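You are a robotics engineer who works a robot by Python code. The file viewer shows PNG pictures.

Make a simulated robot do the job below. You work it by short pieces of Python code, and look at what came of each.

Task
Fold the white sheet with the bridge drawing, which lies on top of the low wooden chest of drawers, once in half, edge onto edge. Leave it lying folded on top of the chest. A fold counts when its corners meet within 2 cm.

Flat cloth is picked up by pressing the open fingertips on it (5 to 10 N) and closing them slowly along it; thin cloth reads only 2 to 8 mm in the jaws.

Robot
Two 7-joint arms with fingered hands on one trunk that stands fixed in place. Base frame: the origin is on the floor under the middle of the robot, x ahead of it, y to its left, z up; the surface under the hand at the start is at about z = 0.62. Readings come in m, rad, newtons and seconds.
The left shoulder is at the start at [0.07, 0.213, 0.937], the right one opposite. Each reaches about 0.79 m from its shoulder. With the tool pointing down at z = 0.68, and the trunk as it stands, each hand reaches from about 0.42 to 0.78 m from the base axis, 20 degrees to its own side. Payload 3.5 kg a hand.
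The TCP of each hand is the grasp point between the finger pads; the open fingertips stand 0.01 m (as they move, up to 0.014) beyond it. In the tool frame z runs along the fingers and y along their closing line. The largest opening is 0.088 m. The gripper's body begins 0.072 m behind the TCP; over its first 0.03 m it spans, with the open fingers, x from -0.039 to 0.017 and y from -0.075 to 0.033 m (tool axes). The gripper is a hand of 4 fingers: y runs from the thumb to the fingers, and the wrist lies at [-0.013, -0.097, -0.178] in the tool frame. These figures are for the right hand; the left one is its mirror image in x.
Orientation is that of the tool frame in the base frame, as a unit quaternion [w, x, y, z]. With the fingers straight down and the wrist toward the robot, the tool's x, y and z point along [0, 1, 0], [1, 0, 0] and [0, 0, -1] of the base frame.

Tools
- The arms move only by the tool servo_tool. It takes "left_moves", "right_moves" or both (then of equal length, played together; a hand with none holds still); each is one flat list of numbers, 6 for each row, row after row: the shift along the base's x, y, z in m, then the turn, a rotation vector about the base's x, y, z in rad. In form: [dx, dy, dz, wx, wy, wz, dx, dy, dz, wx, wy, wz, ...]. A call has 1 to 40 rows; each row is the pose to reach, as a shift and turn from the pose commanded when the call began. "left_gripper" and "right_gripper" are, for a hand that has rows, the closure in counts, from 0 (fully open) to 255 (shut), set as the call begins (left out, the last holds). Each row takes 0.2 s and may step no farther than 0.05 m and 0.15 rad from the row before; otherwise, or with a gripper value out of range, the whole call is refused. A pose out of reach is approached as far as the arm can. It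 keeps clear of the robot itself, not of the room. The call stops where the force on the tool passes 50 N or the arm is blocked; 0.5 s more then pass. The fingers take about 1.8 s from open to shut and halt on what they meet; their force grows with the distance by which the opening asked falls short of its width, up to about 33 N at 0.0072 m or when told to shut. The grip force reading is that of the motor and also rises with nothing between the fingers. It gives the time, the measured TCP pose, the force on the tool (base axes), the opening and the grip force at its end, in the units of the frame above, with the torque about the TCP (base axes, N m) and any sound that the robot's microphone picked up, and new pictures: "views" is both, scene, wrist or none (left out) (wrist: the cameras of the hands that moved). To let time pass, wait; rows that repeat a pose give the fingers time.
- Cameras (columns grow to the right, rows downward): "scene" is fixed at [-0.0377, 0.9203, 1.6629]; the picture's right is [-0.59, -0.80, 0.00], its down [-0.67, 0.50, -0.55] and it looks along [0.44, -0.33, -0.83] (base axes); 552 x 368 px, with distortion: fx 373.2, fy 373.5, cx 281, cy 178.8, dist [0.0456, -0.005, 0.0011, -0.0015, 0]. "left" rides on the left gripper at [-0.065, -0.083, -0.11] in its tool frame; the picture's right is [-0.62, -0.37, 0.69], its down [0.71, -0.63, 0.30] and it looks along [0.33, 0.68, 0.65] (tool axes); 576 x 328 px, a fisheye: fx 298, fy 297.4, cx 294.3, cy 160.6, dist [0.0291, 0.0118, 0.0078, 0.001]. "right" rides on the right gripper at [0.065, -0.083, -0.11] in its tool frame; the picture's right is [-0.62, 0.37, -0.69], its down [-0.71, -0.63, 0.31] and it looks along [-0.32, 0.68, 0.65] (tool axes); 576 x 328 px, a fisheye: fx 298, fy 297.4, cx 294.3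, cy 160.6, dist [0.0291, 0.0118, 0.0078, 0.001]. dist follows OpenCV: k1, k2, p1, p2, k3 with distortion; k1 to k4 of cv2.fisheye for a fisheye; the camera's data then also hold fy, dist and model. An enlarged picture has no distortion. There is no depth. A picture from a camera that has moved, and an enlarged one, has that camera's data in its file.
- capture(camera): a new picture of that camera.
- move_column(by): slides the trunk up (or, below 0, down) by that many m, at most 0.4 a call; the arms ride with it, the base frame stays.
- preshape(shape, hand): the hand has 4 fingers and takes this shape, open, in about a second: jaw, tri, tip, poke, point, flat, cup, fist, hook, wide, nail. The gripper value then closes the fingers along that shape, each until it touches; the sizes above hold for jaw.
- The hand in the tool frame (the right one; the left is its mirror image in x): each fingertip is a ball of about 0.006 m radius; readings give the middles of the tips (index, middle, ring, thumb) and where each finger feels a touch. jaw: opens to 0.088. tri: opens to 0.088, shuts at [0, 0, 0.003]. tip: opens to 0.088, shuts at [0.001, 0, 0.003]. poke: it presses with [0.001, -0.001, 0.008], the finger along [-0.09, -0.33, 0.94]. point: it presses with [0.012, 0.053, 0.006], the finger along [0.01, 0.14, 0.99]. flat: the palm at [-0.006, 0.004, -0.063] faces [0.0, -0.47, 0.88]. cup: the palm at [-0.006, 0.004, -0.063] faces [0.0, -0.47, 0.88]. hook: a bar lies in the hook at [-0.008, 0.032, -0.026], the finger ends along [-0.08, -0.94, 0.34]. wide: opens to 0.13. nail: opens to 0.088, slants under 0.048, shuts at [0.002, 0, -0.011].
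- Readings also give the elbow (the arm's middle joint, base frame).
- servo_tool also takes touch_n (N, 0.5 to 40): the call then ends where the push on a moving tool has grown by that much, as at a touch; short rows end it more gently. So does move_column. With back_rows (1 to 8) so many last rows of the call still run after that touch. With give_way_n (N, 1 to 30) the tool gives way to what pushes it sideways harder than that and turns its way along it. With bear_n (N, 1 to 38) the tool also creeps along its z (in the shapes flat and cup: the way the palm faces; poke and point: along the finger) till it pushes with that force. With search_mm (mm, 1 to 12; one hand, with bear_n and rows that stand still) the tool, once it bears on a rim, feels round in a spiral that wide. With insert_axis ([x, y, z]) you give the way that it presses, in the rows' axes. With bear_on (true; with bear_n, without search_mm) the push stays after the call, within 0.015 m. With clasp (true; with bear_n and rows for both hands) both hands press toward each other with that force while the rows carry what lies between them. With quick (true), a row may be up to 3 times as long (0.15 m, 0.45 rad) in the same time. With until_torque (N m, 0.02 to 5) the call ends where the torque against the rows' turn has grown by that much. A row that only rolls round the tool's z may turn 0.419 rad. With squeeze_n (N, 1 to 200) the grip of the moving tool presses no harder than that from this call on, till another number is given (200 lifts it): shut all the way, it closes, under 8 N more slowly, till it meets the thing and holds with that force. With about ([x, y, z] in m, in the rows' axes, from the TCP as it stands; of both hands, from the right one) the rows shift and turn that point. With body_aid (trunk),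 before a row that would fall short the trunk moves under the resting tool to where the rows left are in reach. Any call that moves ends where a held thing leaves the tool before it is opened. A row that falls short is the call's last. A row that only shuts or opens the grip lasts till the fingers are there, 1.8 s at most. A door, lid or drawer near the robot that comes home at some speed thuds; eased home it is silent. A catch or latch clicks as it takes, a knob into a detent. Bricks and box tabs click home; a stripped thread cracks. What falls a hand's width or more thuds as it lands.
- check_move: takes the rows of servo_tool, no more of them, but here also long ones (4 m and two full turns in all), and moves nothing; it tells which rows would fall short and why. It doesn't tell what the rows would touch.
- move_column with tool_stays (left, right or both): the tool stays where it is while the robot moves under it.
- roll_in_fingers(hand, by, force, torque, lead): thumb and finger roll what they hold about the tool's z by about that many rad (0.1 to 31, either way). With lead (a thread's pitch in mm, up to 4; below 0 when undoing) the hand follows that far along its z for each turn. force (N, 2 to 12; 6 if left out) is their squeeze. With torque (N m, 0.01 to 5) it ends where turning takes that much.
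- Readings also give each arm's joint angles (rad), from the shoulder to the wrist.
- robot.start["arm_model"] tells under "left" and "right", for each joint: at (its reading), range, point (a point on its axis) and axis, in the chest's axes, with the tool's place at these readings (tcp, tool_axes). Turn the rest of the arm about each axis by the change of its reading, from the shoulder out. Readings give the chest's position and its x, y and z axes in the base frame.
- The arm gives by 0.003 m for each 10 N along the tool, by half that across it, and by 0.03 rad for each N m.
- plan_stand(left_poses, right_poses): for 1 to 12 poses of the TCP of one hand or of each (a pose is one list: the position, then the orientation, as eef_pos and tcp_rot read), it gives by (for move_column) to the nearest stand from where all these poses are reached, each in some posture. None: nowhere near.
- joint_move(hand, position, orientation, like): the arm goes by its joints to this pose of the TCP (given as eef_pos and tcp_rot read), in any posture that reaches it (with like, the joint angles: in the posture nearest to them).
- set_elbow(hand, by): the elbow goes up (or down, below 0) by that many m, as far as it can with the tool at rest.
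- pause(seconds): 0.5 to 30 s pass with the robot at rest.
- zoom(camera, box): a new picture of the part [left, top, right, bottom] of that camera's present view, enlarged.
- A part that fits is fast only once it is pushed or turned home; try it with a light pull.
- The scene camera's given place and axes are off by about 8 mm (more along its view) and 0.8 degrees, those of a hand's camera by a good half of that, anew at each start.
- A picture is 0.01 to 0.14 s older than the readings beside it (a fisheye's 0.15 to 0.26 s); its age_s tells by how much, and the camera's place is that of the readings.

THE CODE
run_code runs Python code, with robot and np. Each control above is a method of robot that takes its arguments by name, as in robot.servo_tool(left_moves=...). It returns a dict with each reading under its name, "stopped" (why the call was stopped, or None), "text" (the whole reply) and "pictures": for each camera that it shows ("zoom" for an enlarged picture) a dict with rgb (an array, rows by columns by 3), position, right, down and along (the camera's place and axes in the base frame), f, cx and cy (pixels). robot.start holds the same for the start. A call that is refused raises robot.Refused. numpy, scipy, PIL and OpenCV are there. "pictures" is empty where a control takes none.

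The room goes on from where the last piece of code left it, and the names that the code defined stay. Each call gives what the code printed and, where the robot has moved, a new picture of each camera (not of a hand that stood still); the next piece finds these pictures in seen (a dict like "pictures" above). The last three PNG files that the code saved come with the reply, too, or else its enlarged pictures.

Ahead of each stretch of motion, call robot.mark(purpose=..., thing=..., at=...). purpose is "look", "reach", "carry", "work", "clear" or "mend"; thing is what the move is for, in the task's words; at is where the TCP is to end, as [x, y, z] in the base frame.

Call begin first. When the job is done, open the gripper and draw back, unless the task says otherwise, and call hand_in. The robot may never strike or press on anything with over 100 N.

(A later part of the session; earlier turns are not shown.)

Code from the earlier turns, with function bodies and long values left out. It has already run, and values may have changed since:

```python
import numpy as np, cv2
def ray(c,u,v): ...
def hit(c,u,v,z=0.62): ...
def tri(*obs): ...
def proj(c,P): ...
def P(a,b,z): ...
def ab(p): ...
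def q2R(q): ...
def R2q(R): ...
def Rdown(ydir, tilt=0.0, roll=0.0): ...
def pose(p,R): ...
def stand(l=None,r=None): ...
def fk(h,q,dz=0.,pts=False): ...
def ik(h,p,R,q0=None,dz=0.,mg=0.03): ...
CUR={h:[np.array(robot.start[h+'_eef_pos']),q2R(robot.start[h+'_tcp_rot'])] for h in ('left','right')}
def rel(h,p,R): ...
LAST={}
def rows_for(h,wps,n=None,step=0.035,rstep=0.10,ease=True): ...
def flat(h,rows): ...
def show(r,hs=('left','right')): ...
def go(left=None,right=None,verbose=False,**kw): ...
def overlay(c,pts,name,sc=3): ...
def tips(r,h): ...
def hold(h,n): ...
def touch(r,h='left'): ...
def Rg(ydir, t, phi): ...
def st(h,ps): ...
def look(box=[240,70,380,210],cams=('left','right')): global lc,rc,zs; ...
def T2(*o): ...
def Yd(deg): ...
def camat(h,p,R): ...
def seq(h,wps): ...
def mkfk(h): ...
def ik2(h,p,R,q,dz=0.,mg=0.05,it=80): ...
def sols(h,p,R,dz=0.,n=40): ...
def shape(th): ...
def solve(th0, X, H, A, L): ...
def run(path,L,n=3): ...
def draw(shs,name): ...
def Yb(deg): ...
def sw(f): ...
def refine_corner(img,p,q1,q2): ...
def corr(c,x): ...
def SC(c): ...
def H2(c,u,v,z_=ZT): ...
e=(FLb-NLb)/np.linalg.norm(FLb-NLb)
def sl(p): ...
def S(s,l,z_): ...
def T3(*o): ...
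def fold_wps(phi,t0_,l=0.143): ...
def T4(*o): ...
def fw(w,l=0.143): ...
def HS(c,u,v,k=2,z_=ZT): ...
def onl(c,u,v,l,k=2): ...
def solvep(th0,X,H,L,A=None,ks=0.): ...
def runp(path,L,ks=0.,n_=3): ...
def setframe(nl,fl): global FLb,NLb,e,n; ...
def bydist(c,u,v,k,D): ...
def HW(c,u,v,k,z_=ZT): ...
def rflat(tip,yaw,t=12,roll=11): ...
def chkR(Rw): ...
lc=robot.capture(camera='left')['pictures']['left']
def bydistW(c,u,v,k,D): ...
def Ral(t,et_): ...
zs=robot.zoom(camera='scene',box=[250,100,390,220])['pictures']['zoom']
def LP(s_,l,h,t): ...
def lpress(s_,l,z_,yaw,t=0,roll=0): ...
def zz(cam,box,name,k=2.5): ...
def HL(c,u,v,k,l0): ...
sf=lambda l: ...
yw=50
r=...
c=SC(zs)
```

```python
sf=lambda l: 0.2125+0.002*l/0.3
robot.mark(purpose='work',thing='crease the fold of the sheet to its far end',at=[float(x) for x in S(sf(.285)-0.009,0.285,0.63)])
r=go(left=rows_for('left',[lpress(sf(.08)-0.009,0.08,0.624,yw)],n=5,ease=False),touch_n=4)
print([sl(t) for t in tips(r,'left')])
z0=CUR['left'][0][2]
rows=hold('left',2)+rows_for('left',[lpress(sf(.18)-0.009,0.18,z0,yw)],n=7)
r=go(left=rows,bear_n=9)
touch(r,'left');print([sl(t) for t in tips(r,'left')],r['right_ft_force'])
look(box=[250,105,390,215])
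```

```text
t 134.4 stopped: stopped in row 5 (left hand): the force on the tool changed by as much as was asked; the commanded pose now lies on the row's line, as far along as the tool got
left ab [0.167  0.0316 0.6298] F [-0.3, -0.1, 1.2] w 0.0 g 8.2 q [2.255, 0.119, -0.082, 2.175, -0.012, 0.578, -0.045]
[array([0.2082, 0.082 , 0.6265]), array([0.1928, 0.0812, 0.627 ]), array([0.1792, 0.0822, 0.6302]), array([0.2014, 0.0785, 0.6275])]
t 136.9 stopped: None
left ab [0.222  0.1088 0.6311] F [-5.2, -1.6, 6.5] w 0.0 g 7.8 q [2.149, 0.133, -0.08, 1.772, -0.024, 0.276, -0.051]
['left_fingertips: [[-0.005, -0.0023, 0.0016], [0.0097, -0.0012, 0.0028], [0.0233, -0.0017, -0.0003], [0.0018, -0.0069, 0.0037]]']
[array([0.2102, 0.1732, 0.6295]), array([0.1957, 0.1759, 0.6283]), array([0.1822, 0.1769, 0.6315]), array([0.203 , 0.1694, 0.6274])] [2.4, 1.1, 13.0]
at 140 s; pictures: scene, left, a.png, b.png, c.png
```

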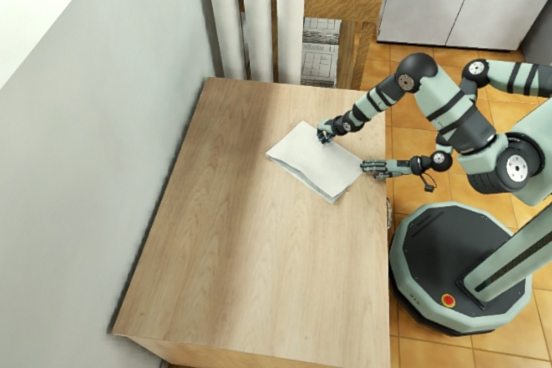

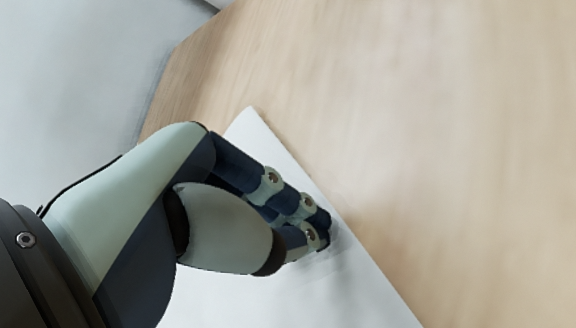

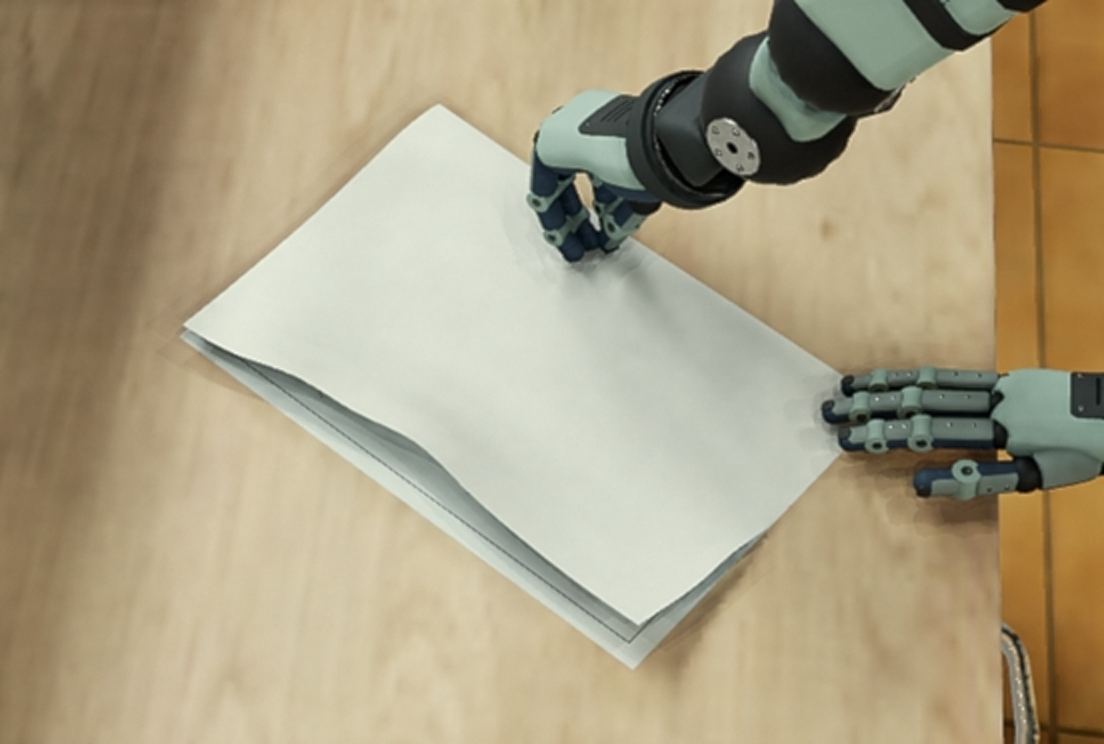

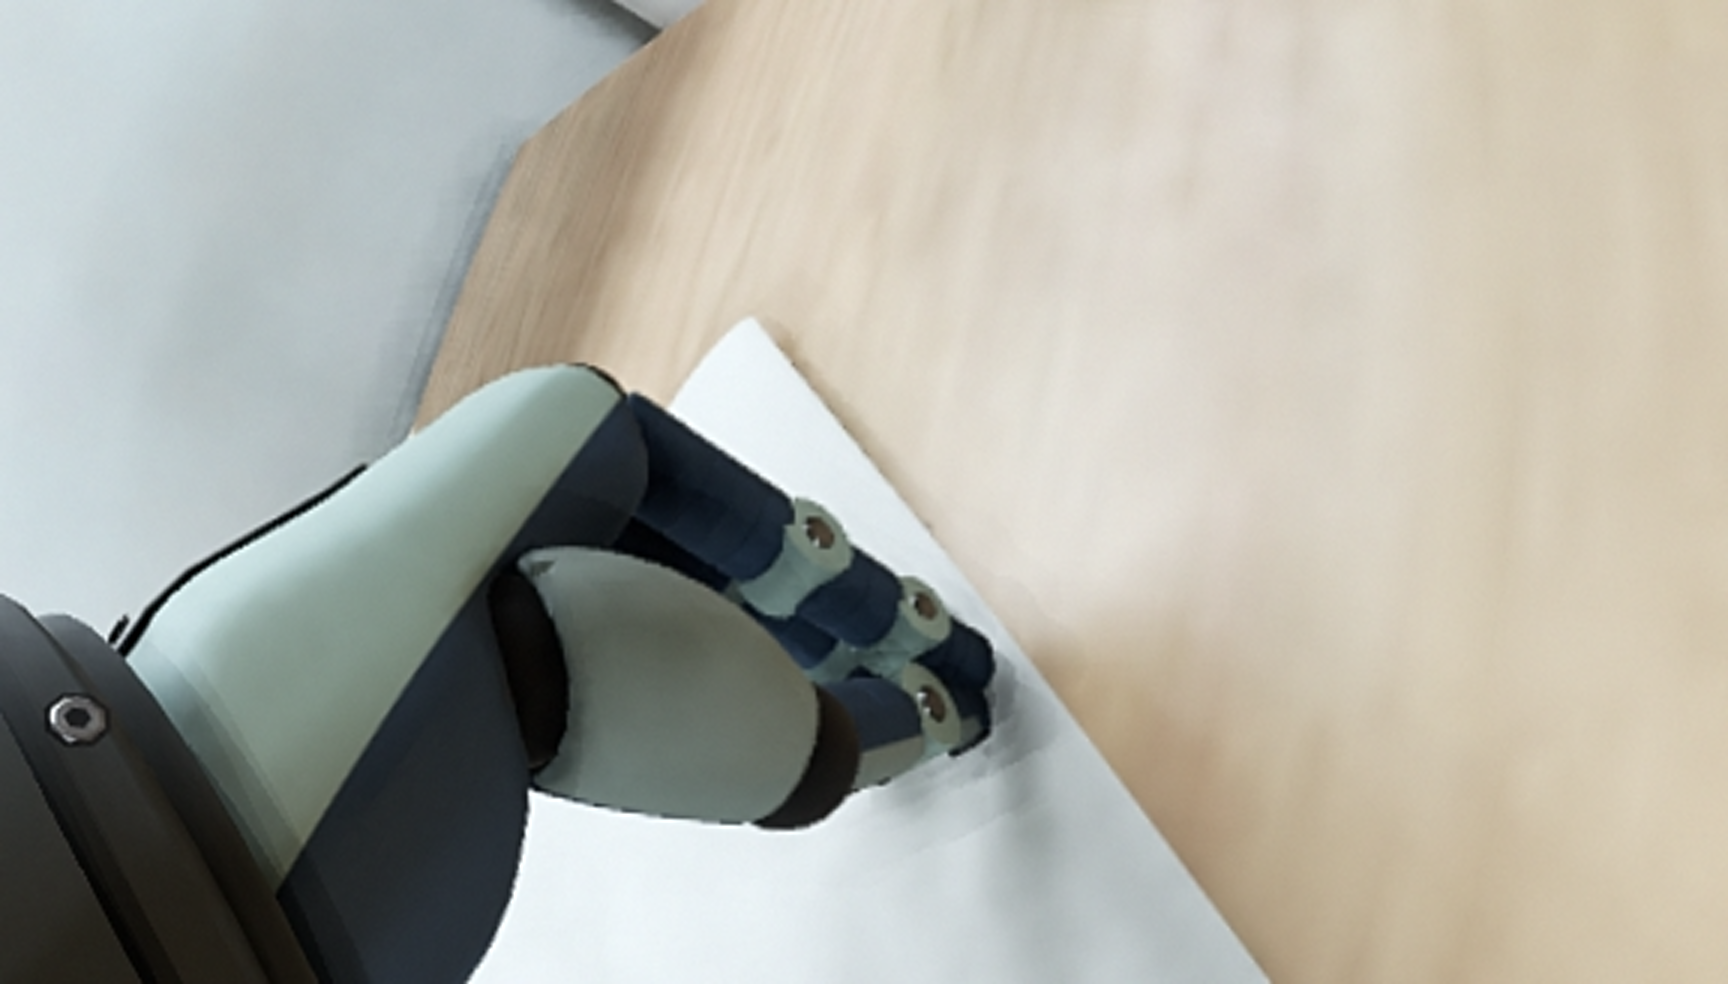

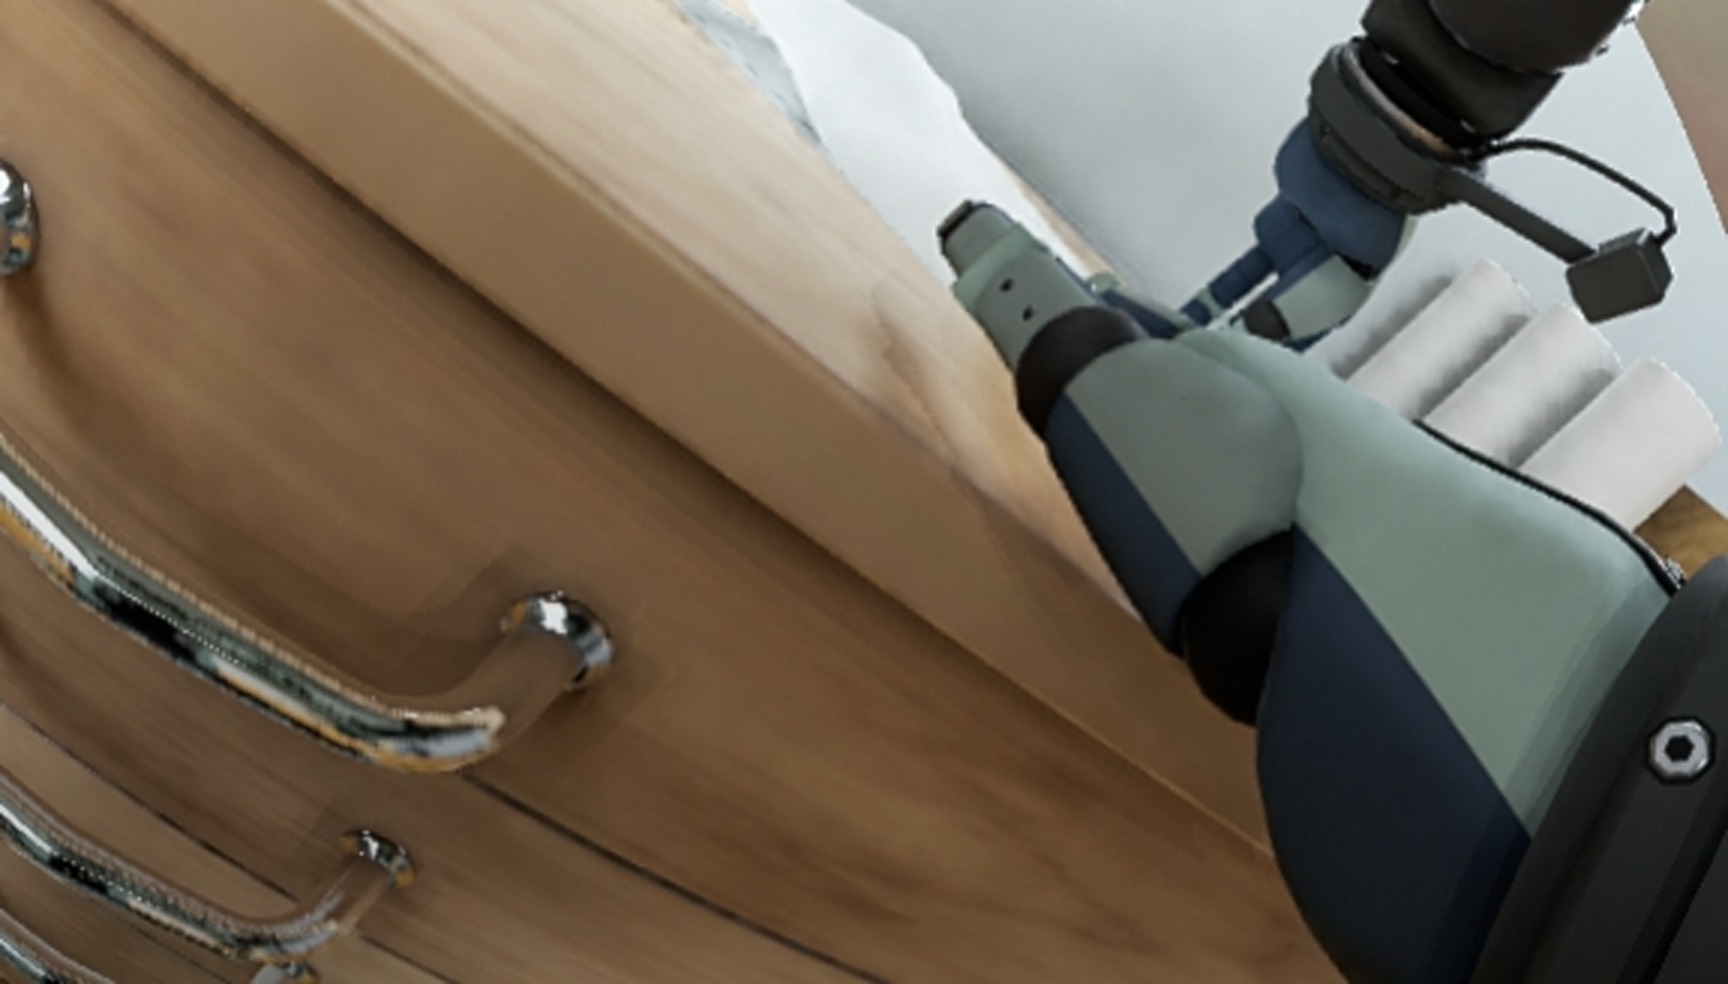

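```python
print(HS(lc,755,317,3,0.628),HS(lc,1030,655,3,0.621),HS(lc,1270,983,3,0.621))
z0=CUR['left'][0][2]
r=go(left=rows_for('left',[lpress(0.2075,0.293,z0,yw)],n=8)+[lpress(0.2075,0.293,z0,yw)],bear_n=10)
touch(r,'left');print([sl(t) for t in tips(r,'left')],r['right_ft_force'])
look(box=[250,105,390,215])
```

```text
[0.2189 0.2889 0.628 ] [0.2176 0.1649 0.621 ] [0.2155 0.1009 0.621 ]
t 143.8 stopped: None
left ab [0.2897 0.2064 0.6317] F [-6.6, -1.8, 8.4] w 0.0 g 8.4 q [1.887, 0.154, -0.059, 1.114, -0.038, -0.122, -0.038]
['left_fingertips: [[-0.0051, -0.0028, 0.0037], [0.0099, -0.0011, 0.0029], [0.0233, -0.0017, -0.0003], [0.0018, -0.0069, 0.0037]]']
[array([0.2124, 0.2915, 0.628 ]), array([0.1977, 0.2948, 0.6288]), array([0.1843, 0.2957, 0.6321]), array([0.2051, 0.2882, 0.628 ])] [4.8, 0.9, 14.2]
at 146 s; pictures: scene, left, a.png, b.png, c.png
```

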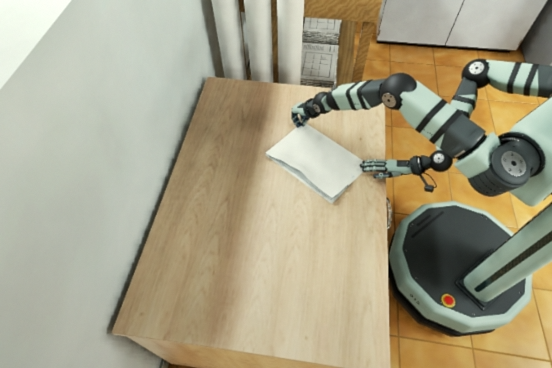

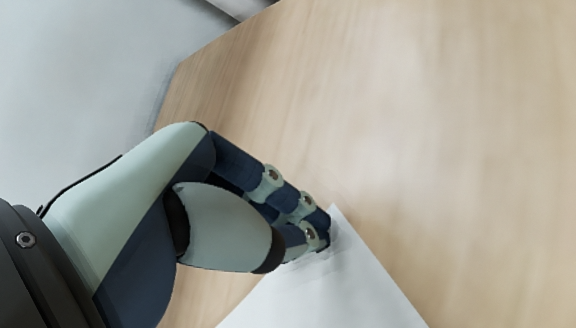

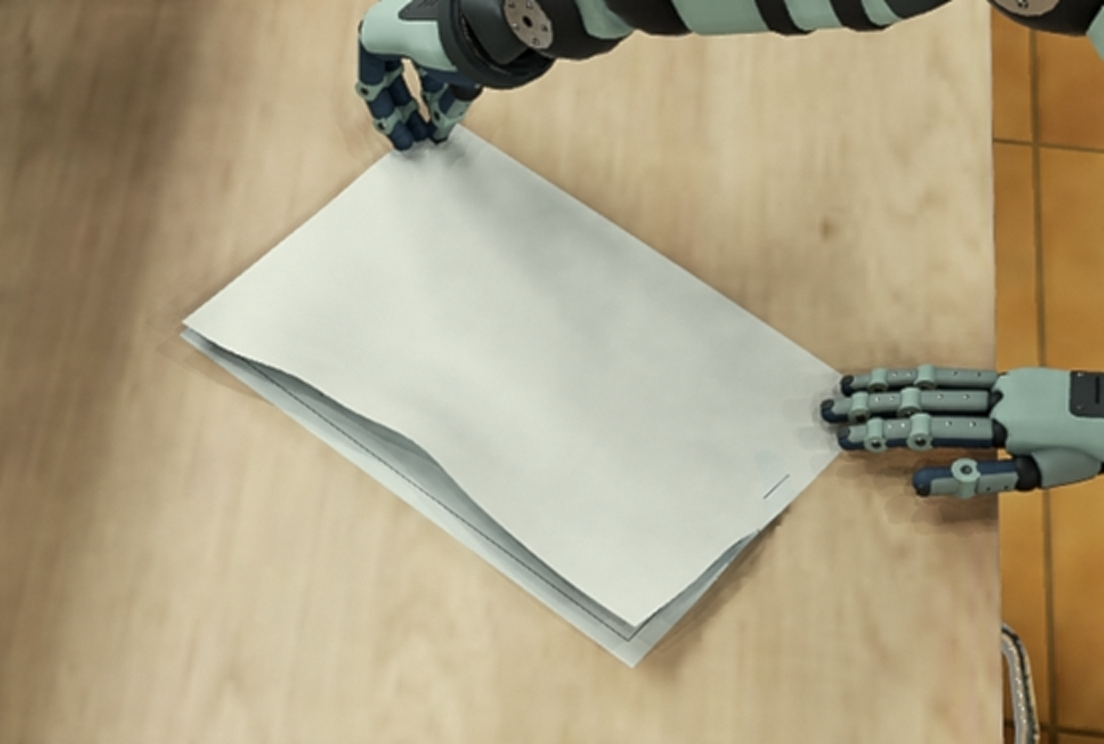

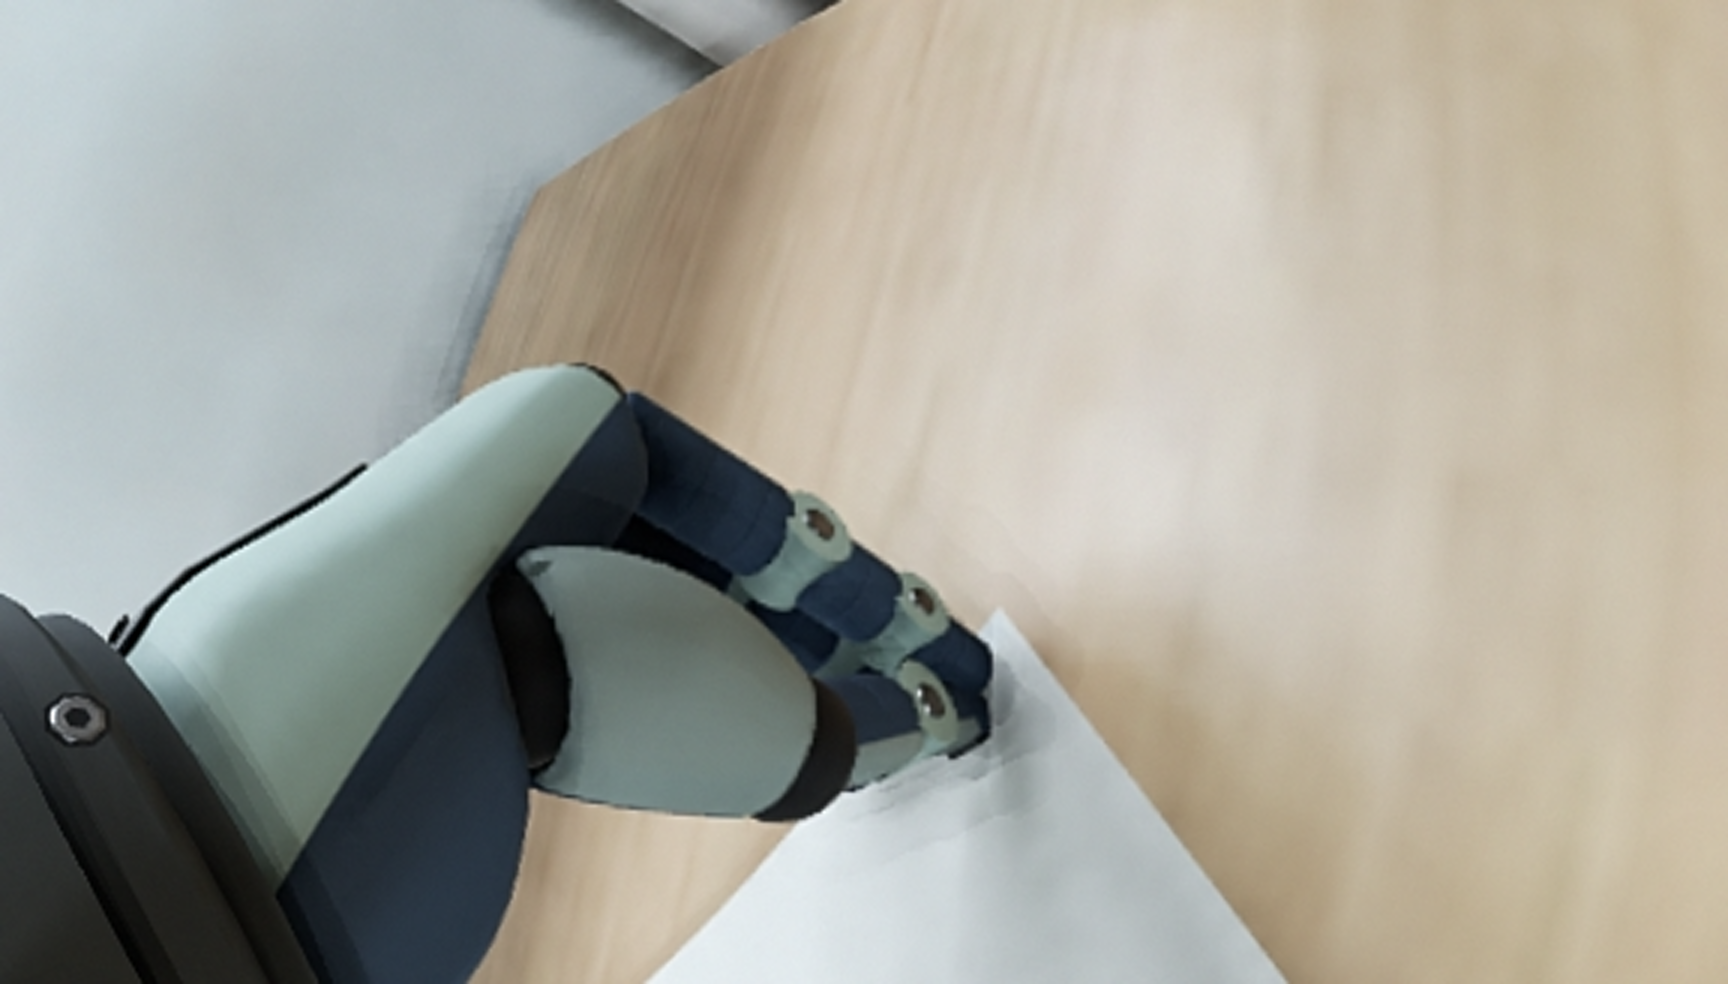

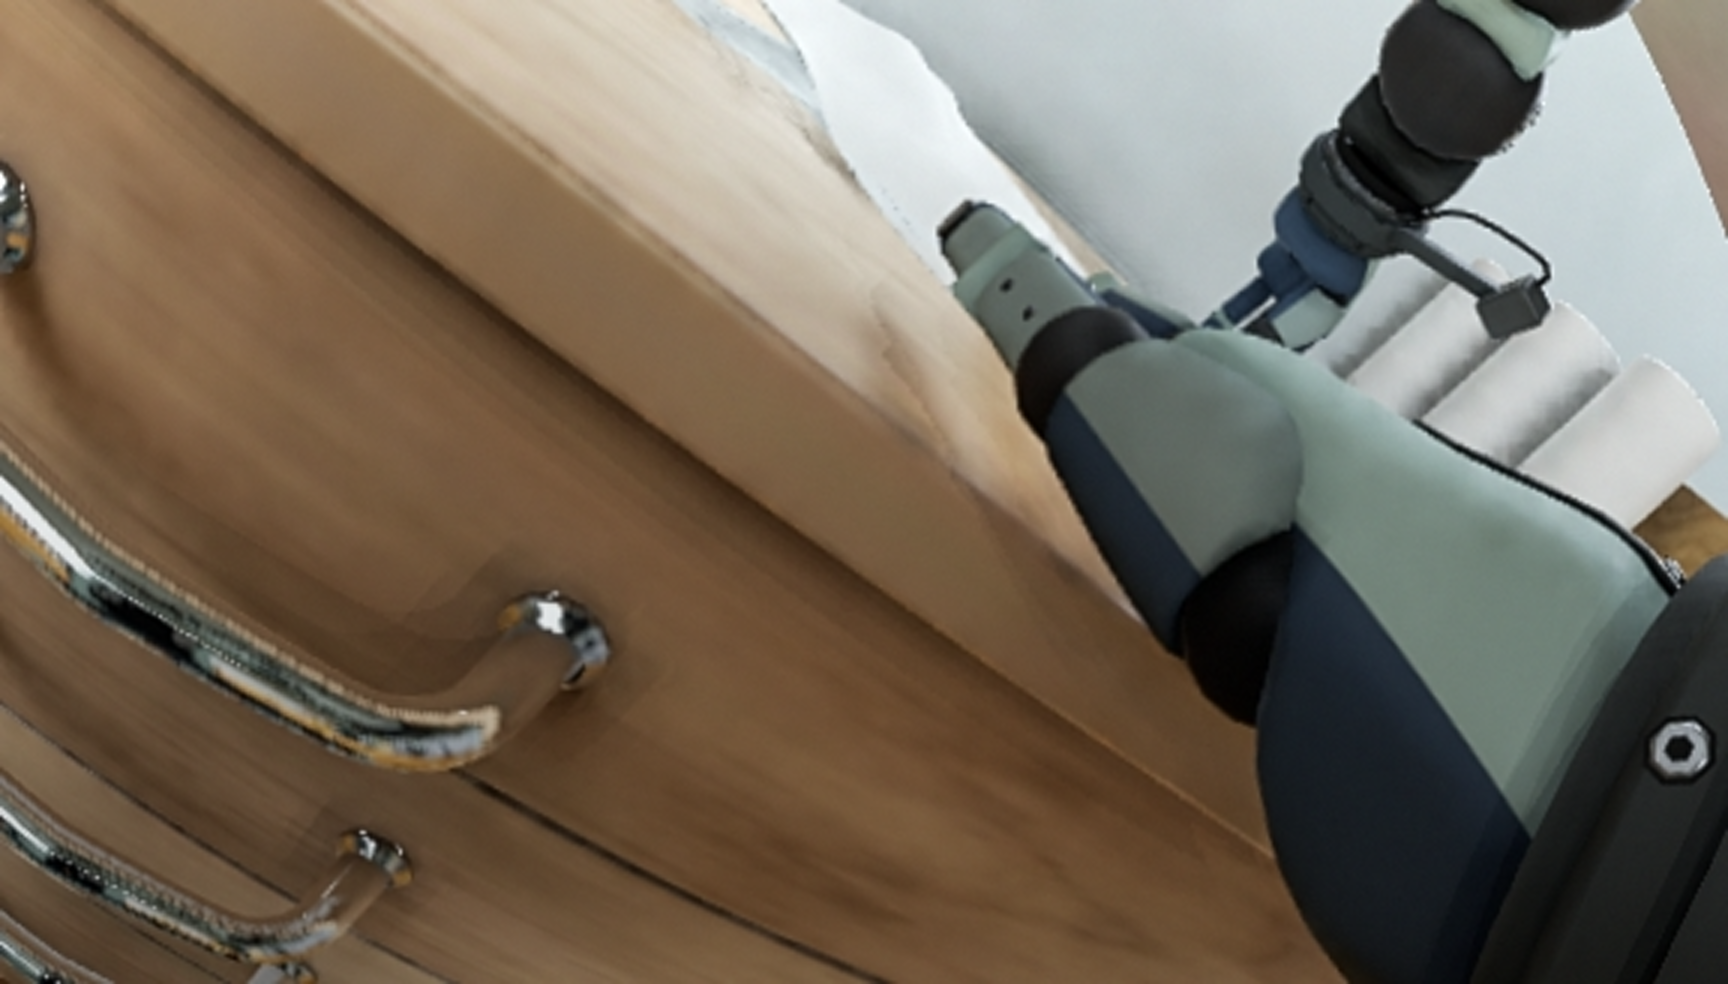

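```python
pl=CUR['left'][0].copy();Rl=CUR['left'][1]
pr=np.array(LAST['right_eef_pos']);CUR['right'][0]=pr.copy();Rr=CUR['right'][1]
print(sl(pl),sl(pr))
Lw=[(pl+[0,0,0.035],Rl),(pl+[0,0,0.07]-0.03*e,Rl)]
Rw=[(pr+[0,0,0.03],Rr),(pr+[0,0,0.055]-0.035*e,Rr)]
print(robot.check_move(left_moves=seq('left',Lw),right_moves=seq('right',Rw))['text'][:200])
robot.mark(purpose='clear',thing='folded sheet',at=[float(x) for x in Lw[-1][0]])
r=go(left=rows_for('left',Lw,n=6),right=rows_for('right',Rw,n=6))
look(box=[250,105,390,215])
```

```text
[0.2076 0.2948 0.6317] [ 0.2072 -0.0564  0.5801]
every row is in reach
left fingertips at the last pose, as now bent (base frame): [[0.645, 0.282, 0.695], [0.646, 0.297, 0.694], [0.643, 0.31, 0.697], [0.641, 0.289, 0.694]]
right fingertips at the la
t 150.3 stopped: None
left ab [0.2716 0.1809 0.6973] F [0.3, 0.3, -0.4] w 0.0 g 8.2 q [2.159, 0.141, -0.086, 1.417, -0.026, -0.08, -0.051]
right ab [ 0.0741 -0.1176  0.6276] F [-0.5, -0.4, 0.5] w 0.0804 g 0.1 q [1.246, -0.086, 1.203, 1.979, 0.304, 1.285, -1.018]
at 151 s; pictures: scene, right, left, a.png, b.png, c.png
```

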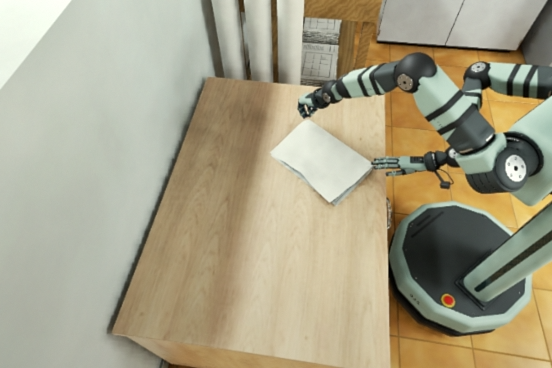

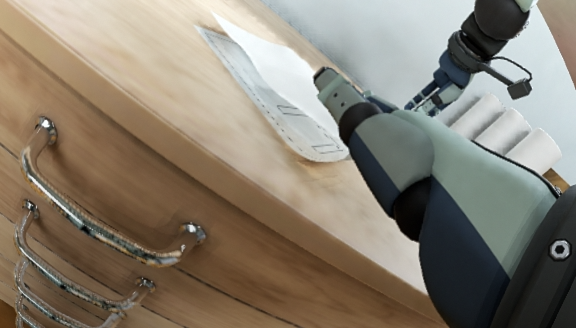

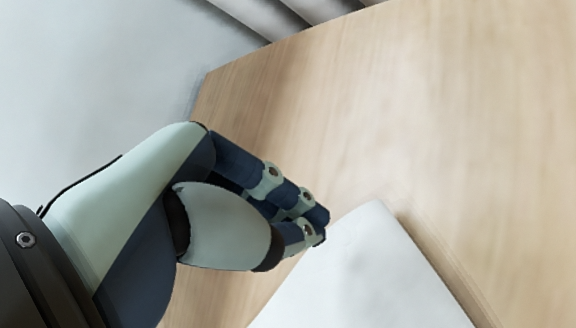

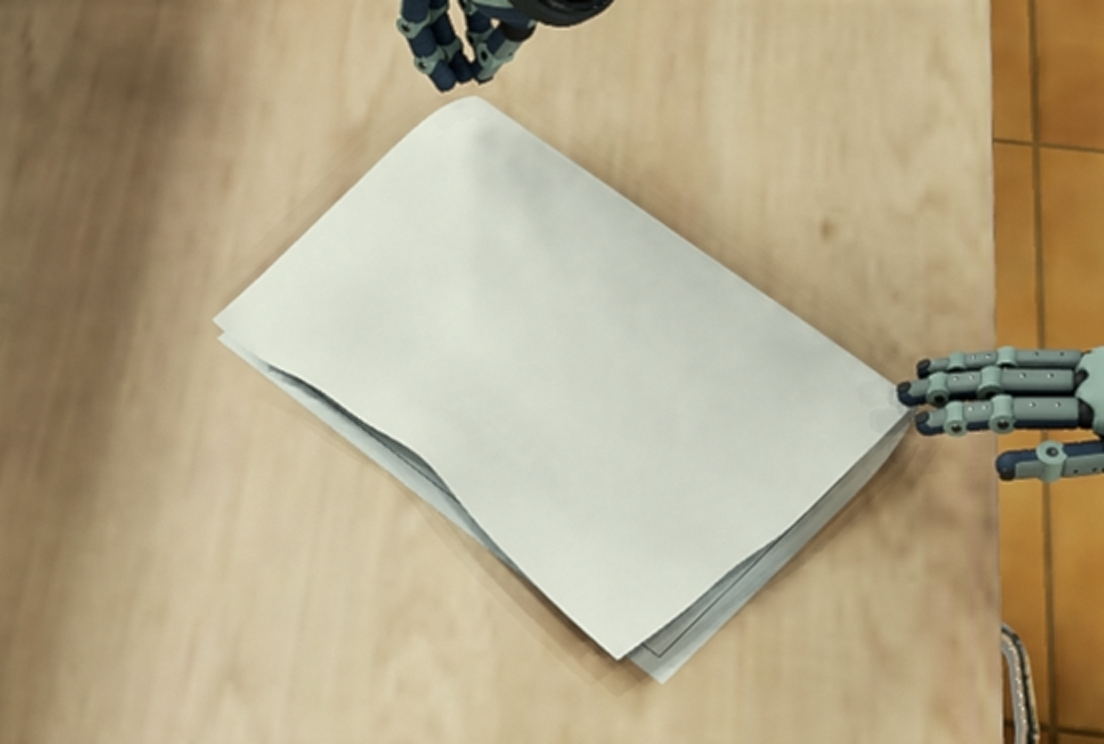

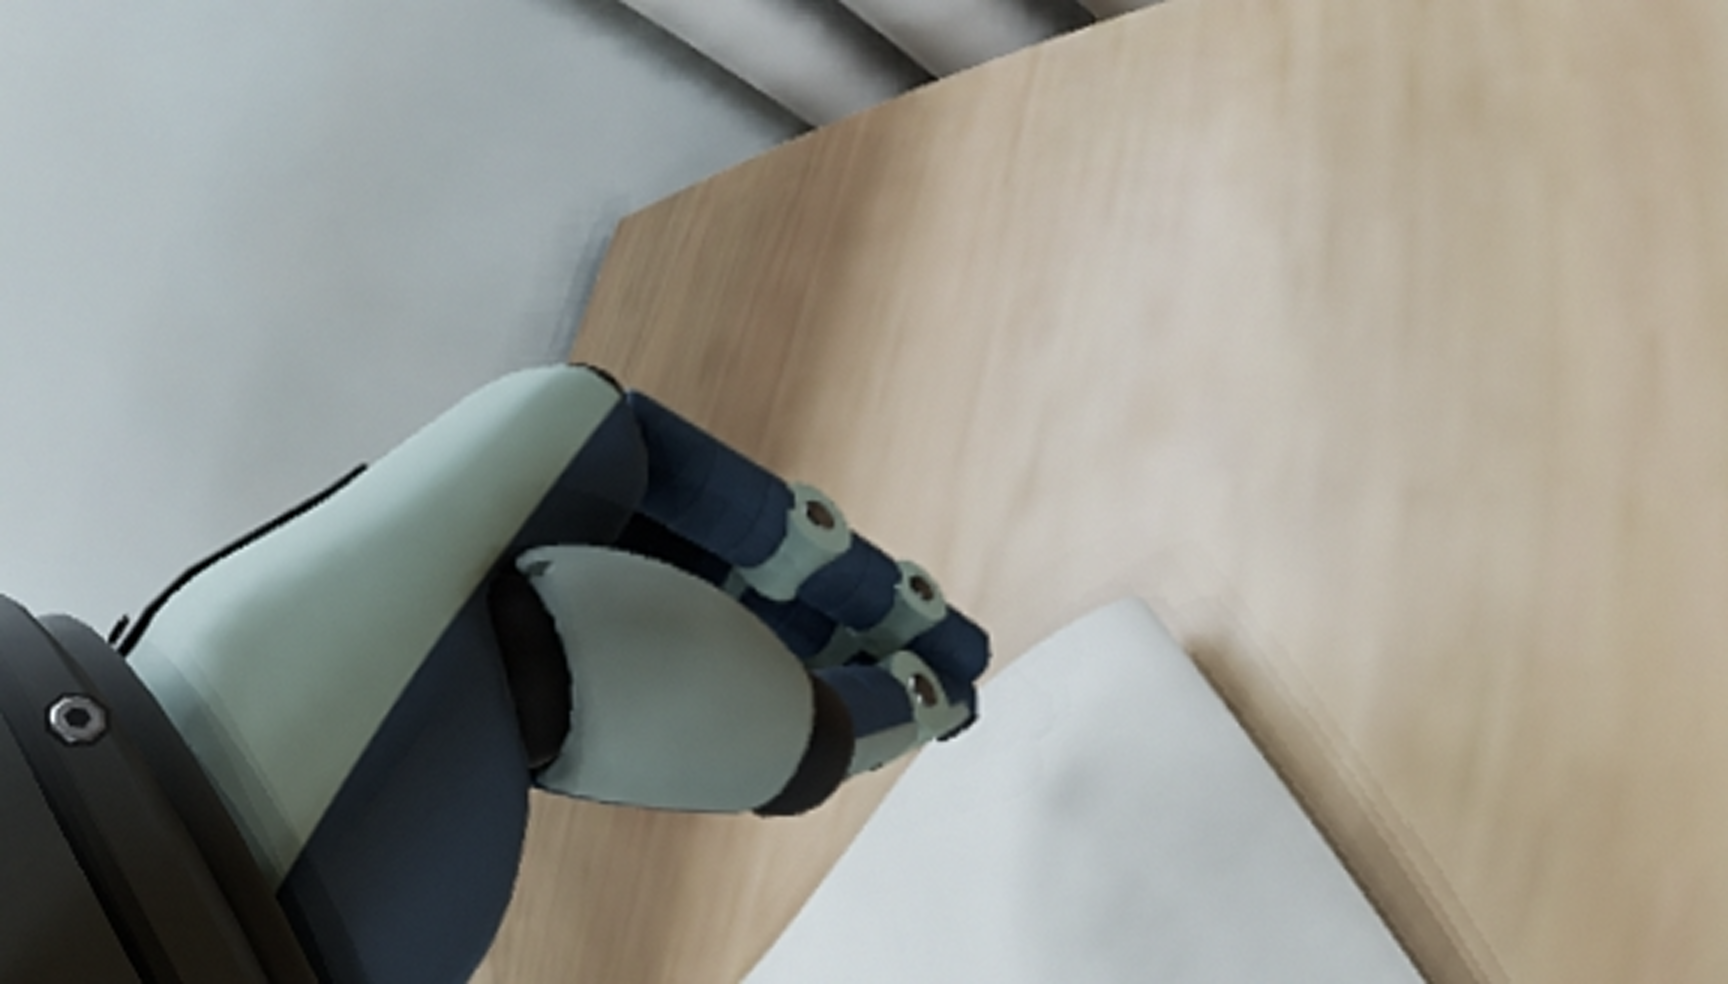

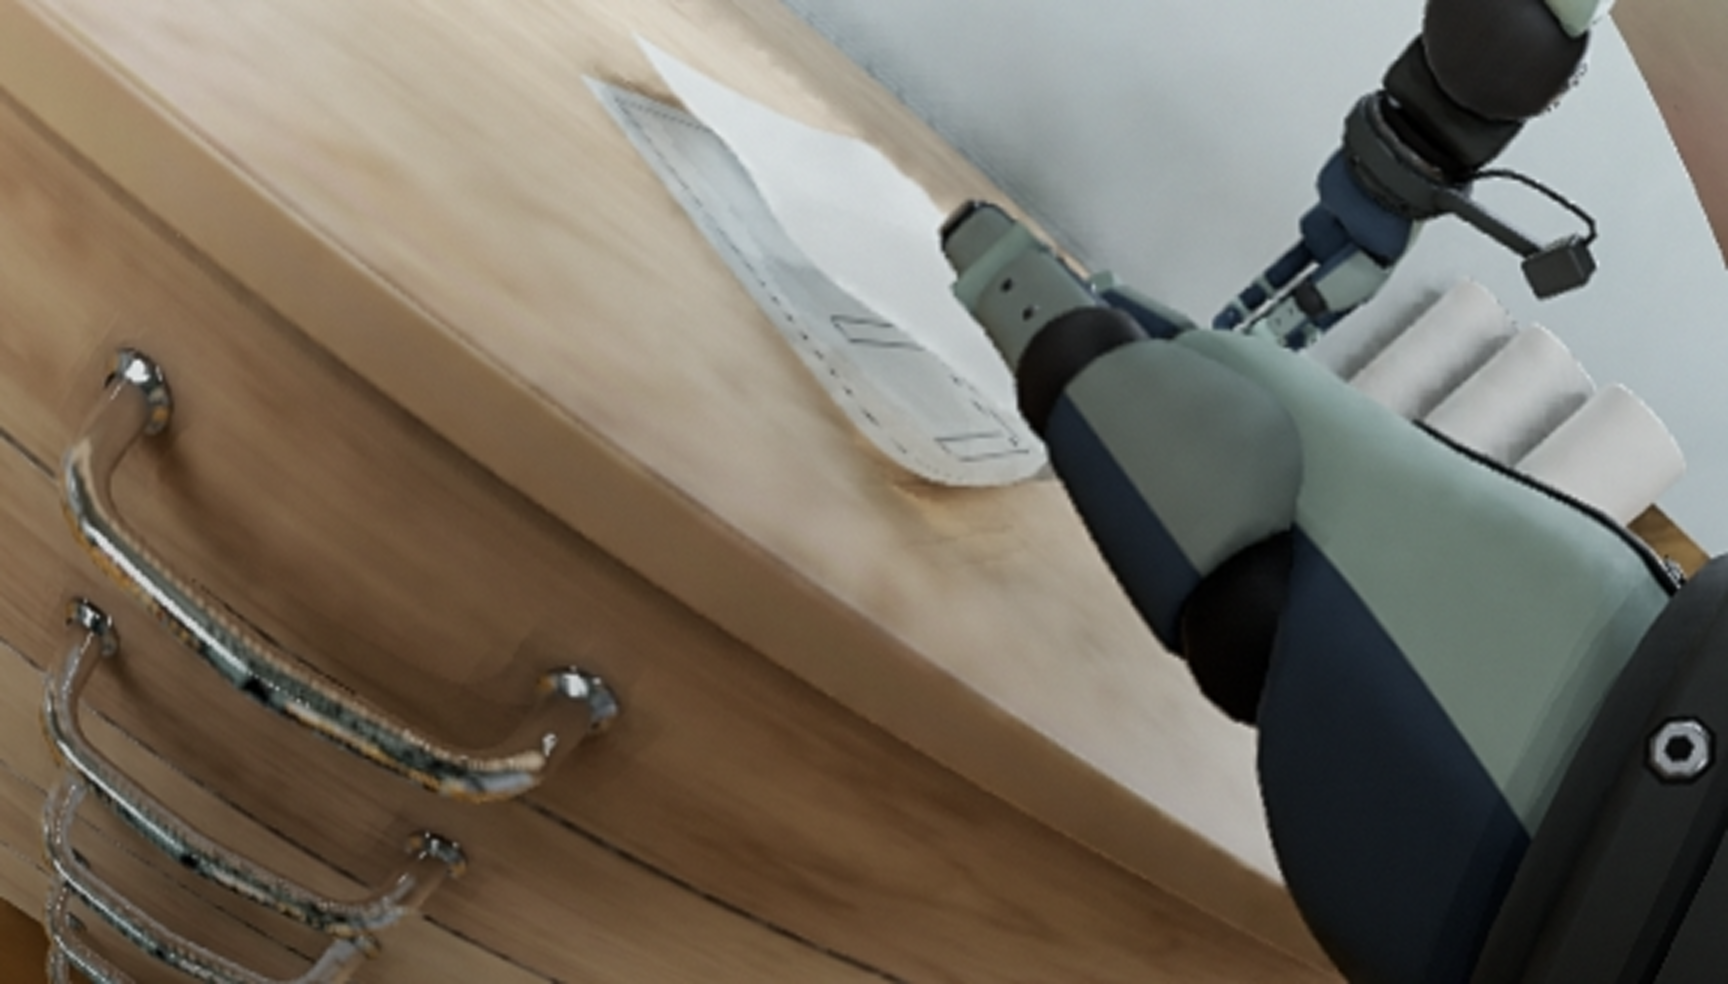

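```python
z5=zz('scene',[305,160,380,210],'a.png')
z6=zz('scene',[258,118,333,168],'b.png')
z7=zz('right',[185,0,365,175],'c.png',2)
```

```text
at 151 s; pictures: a.png, b.png, c.png
```

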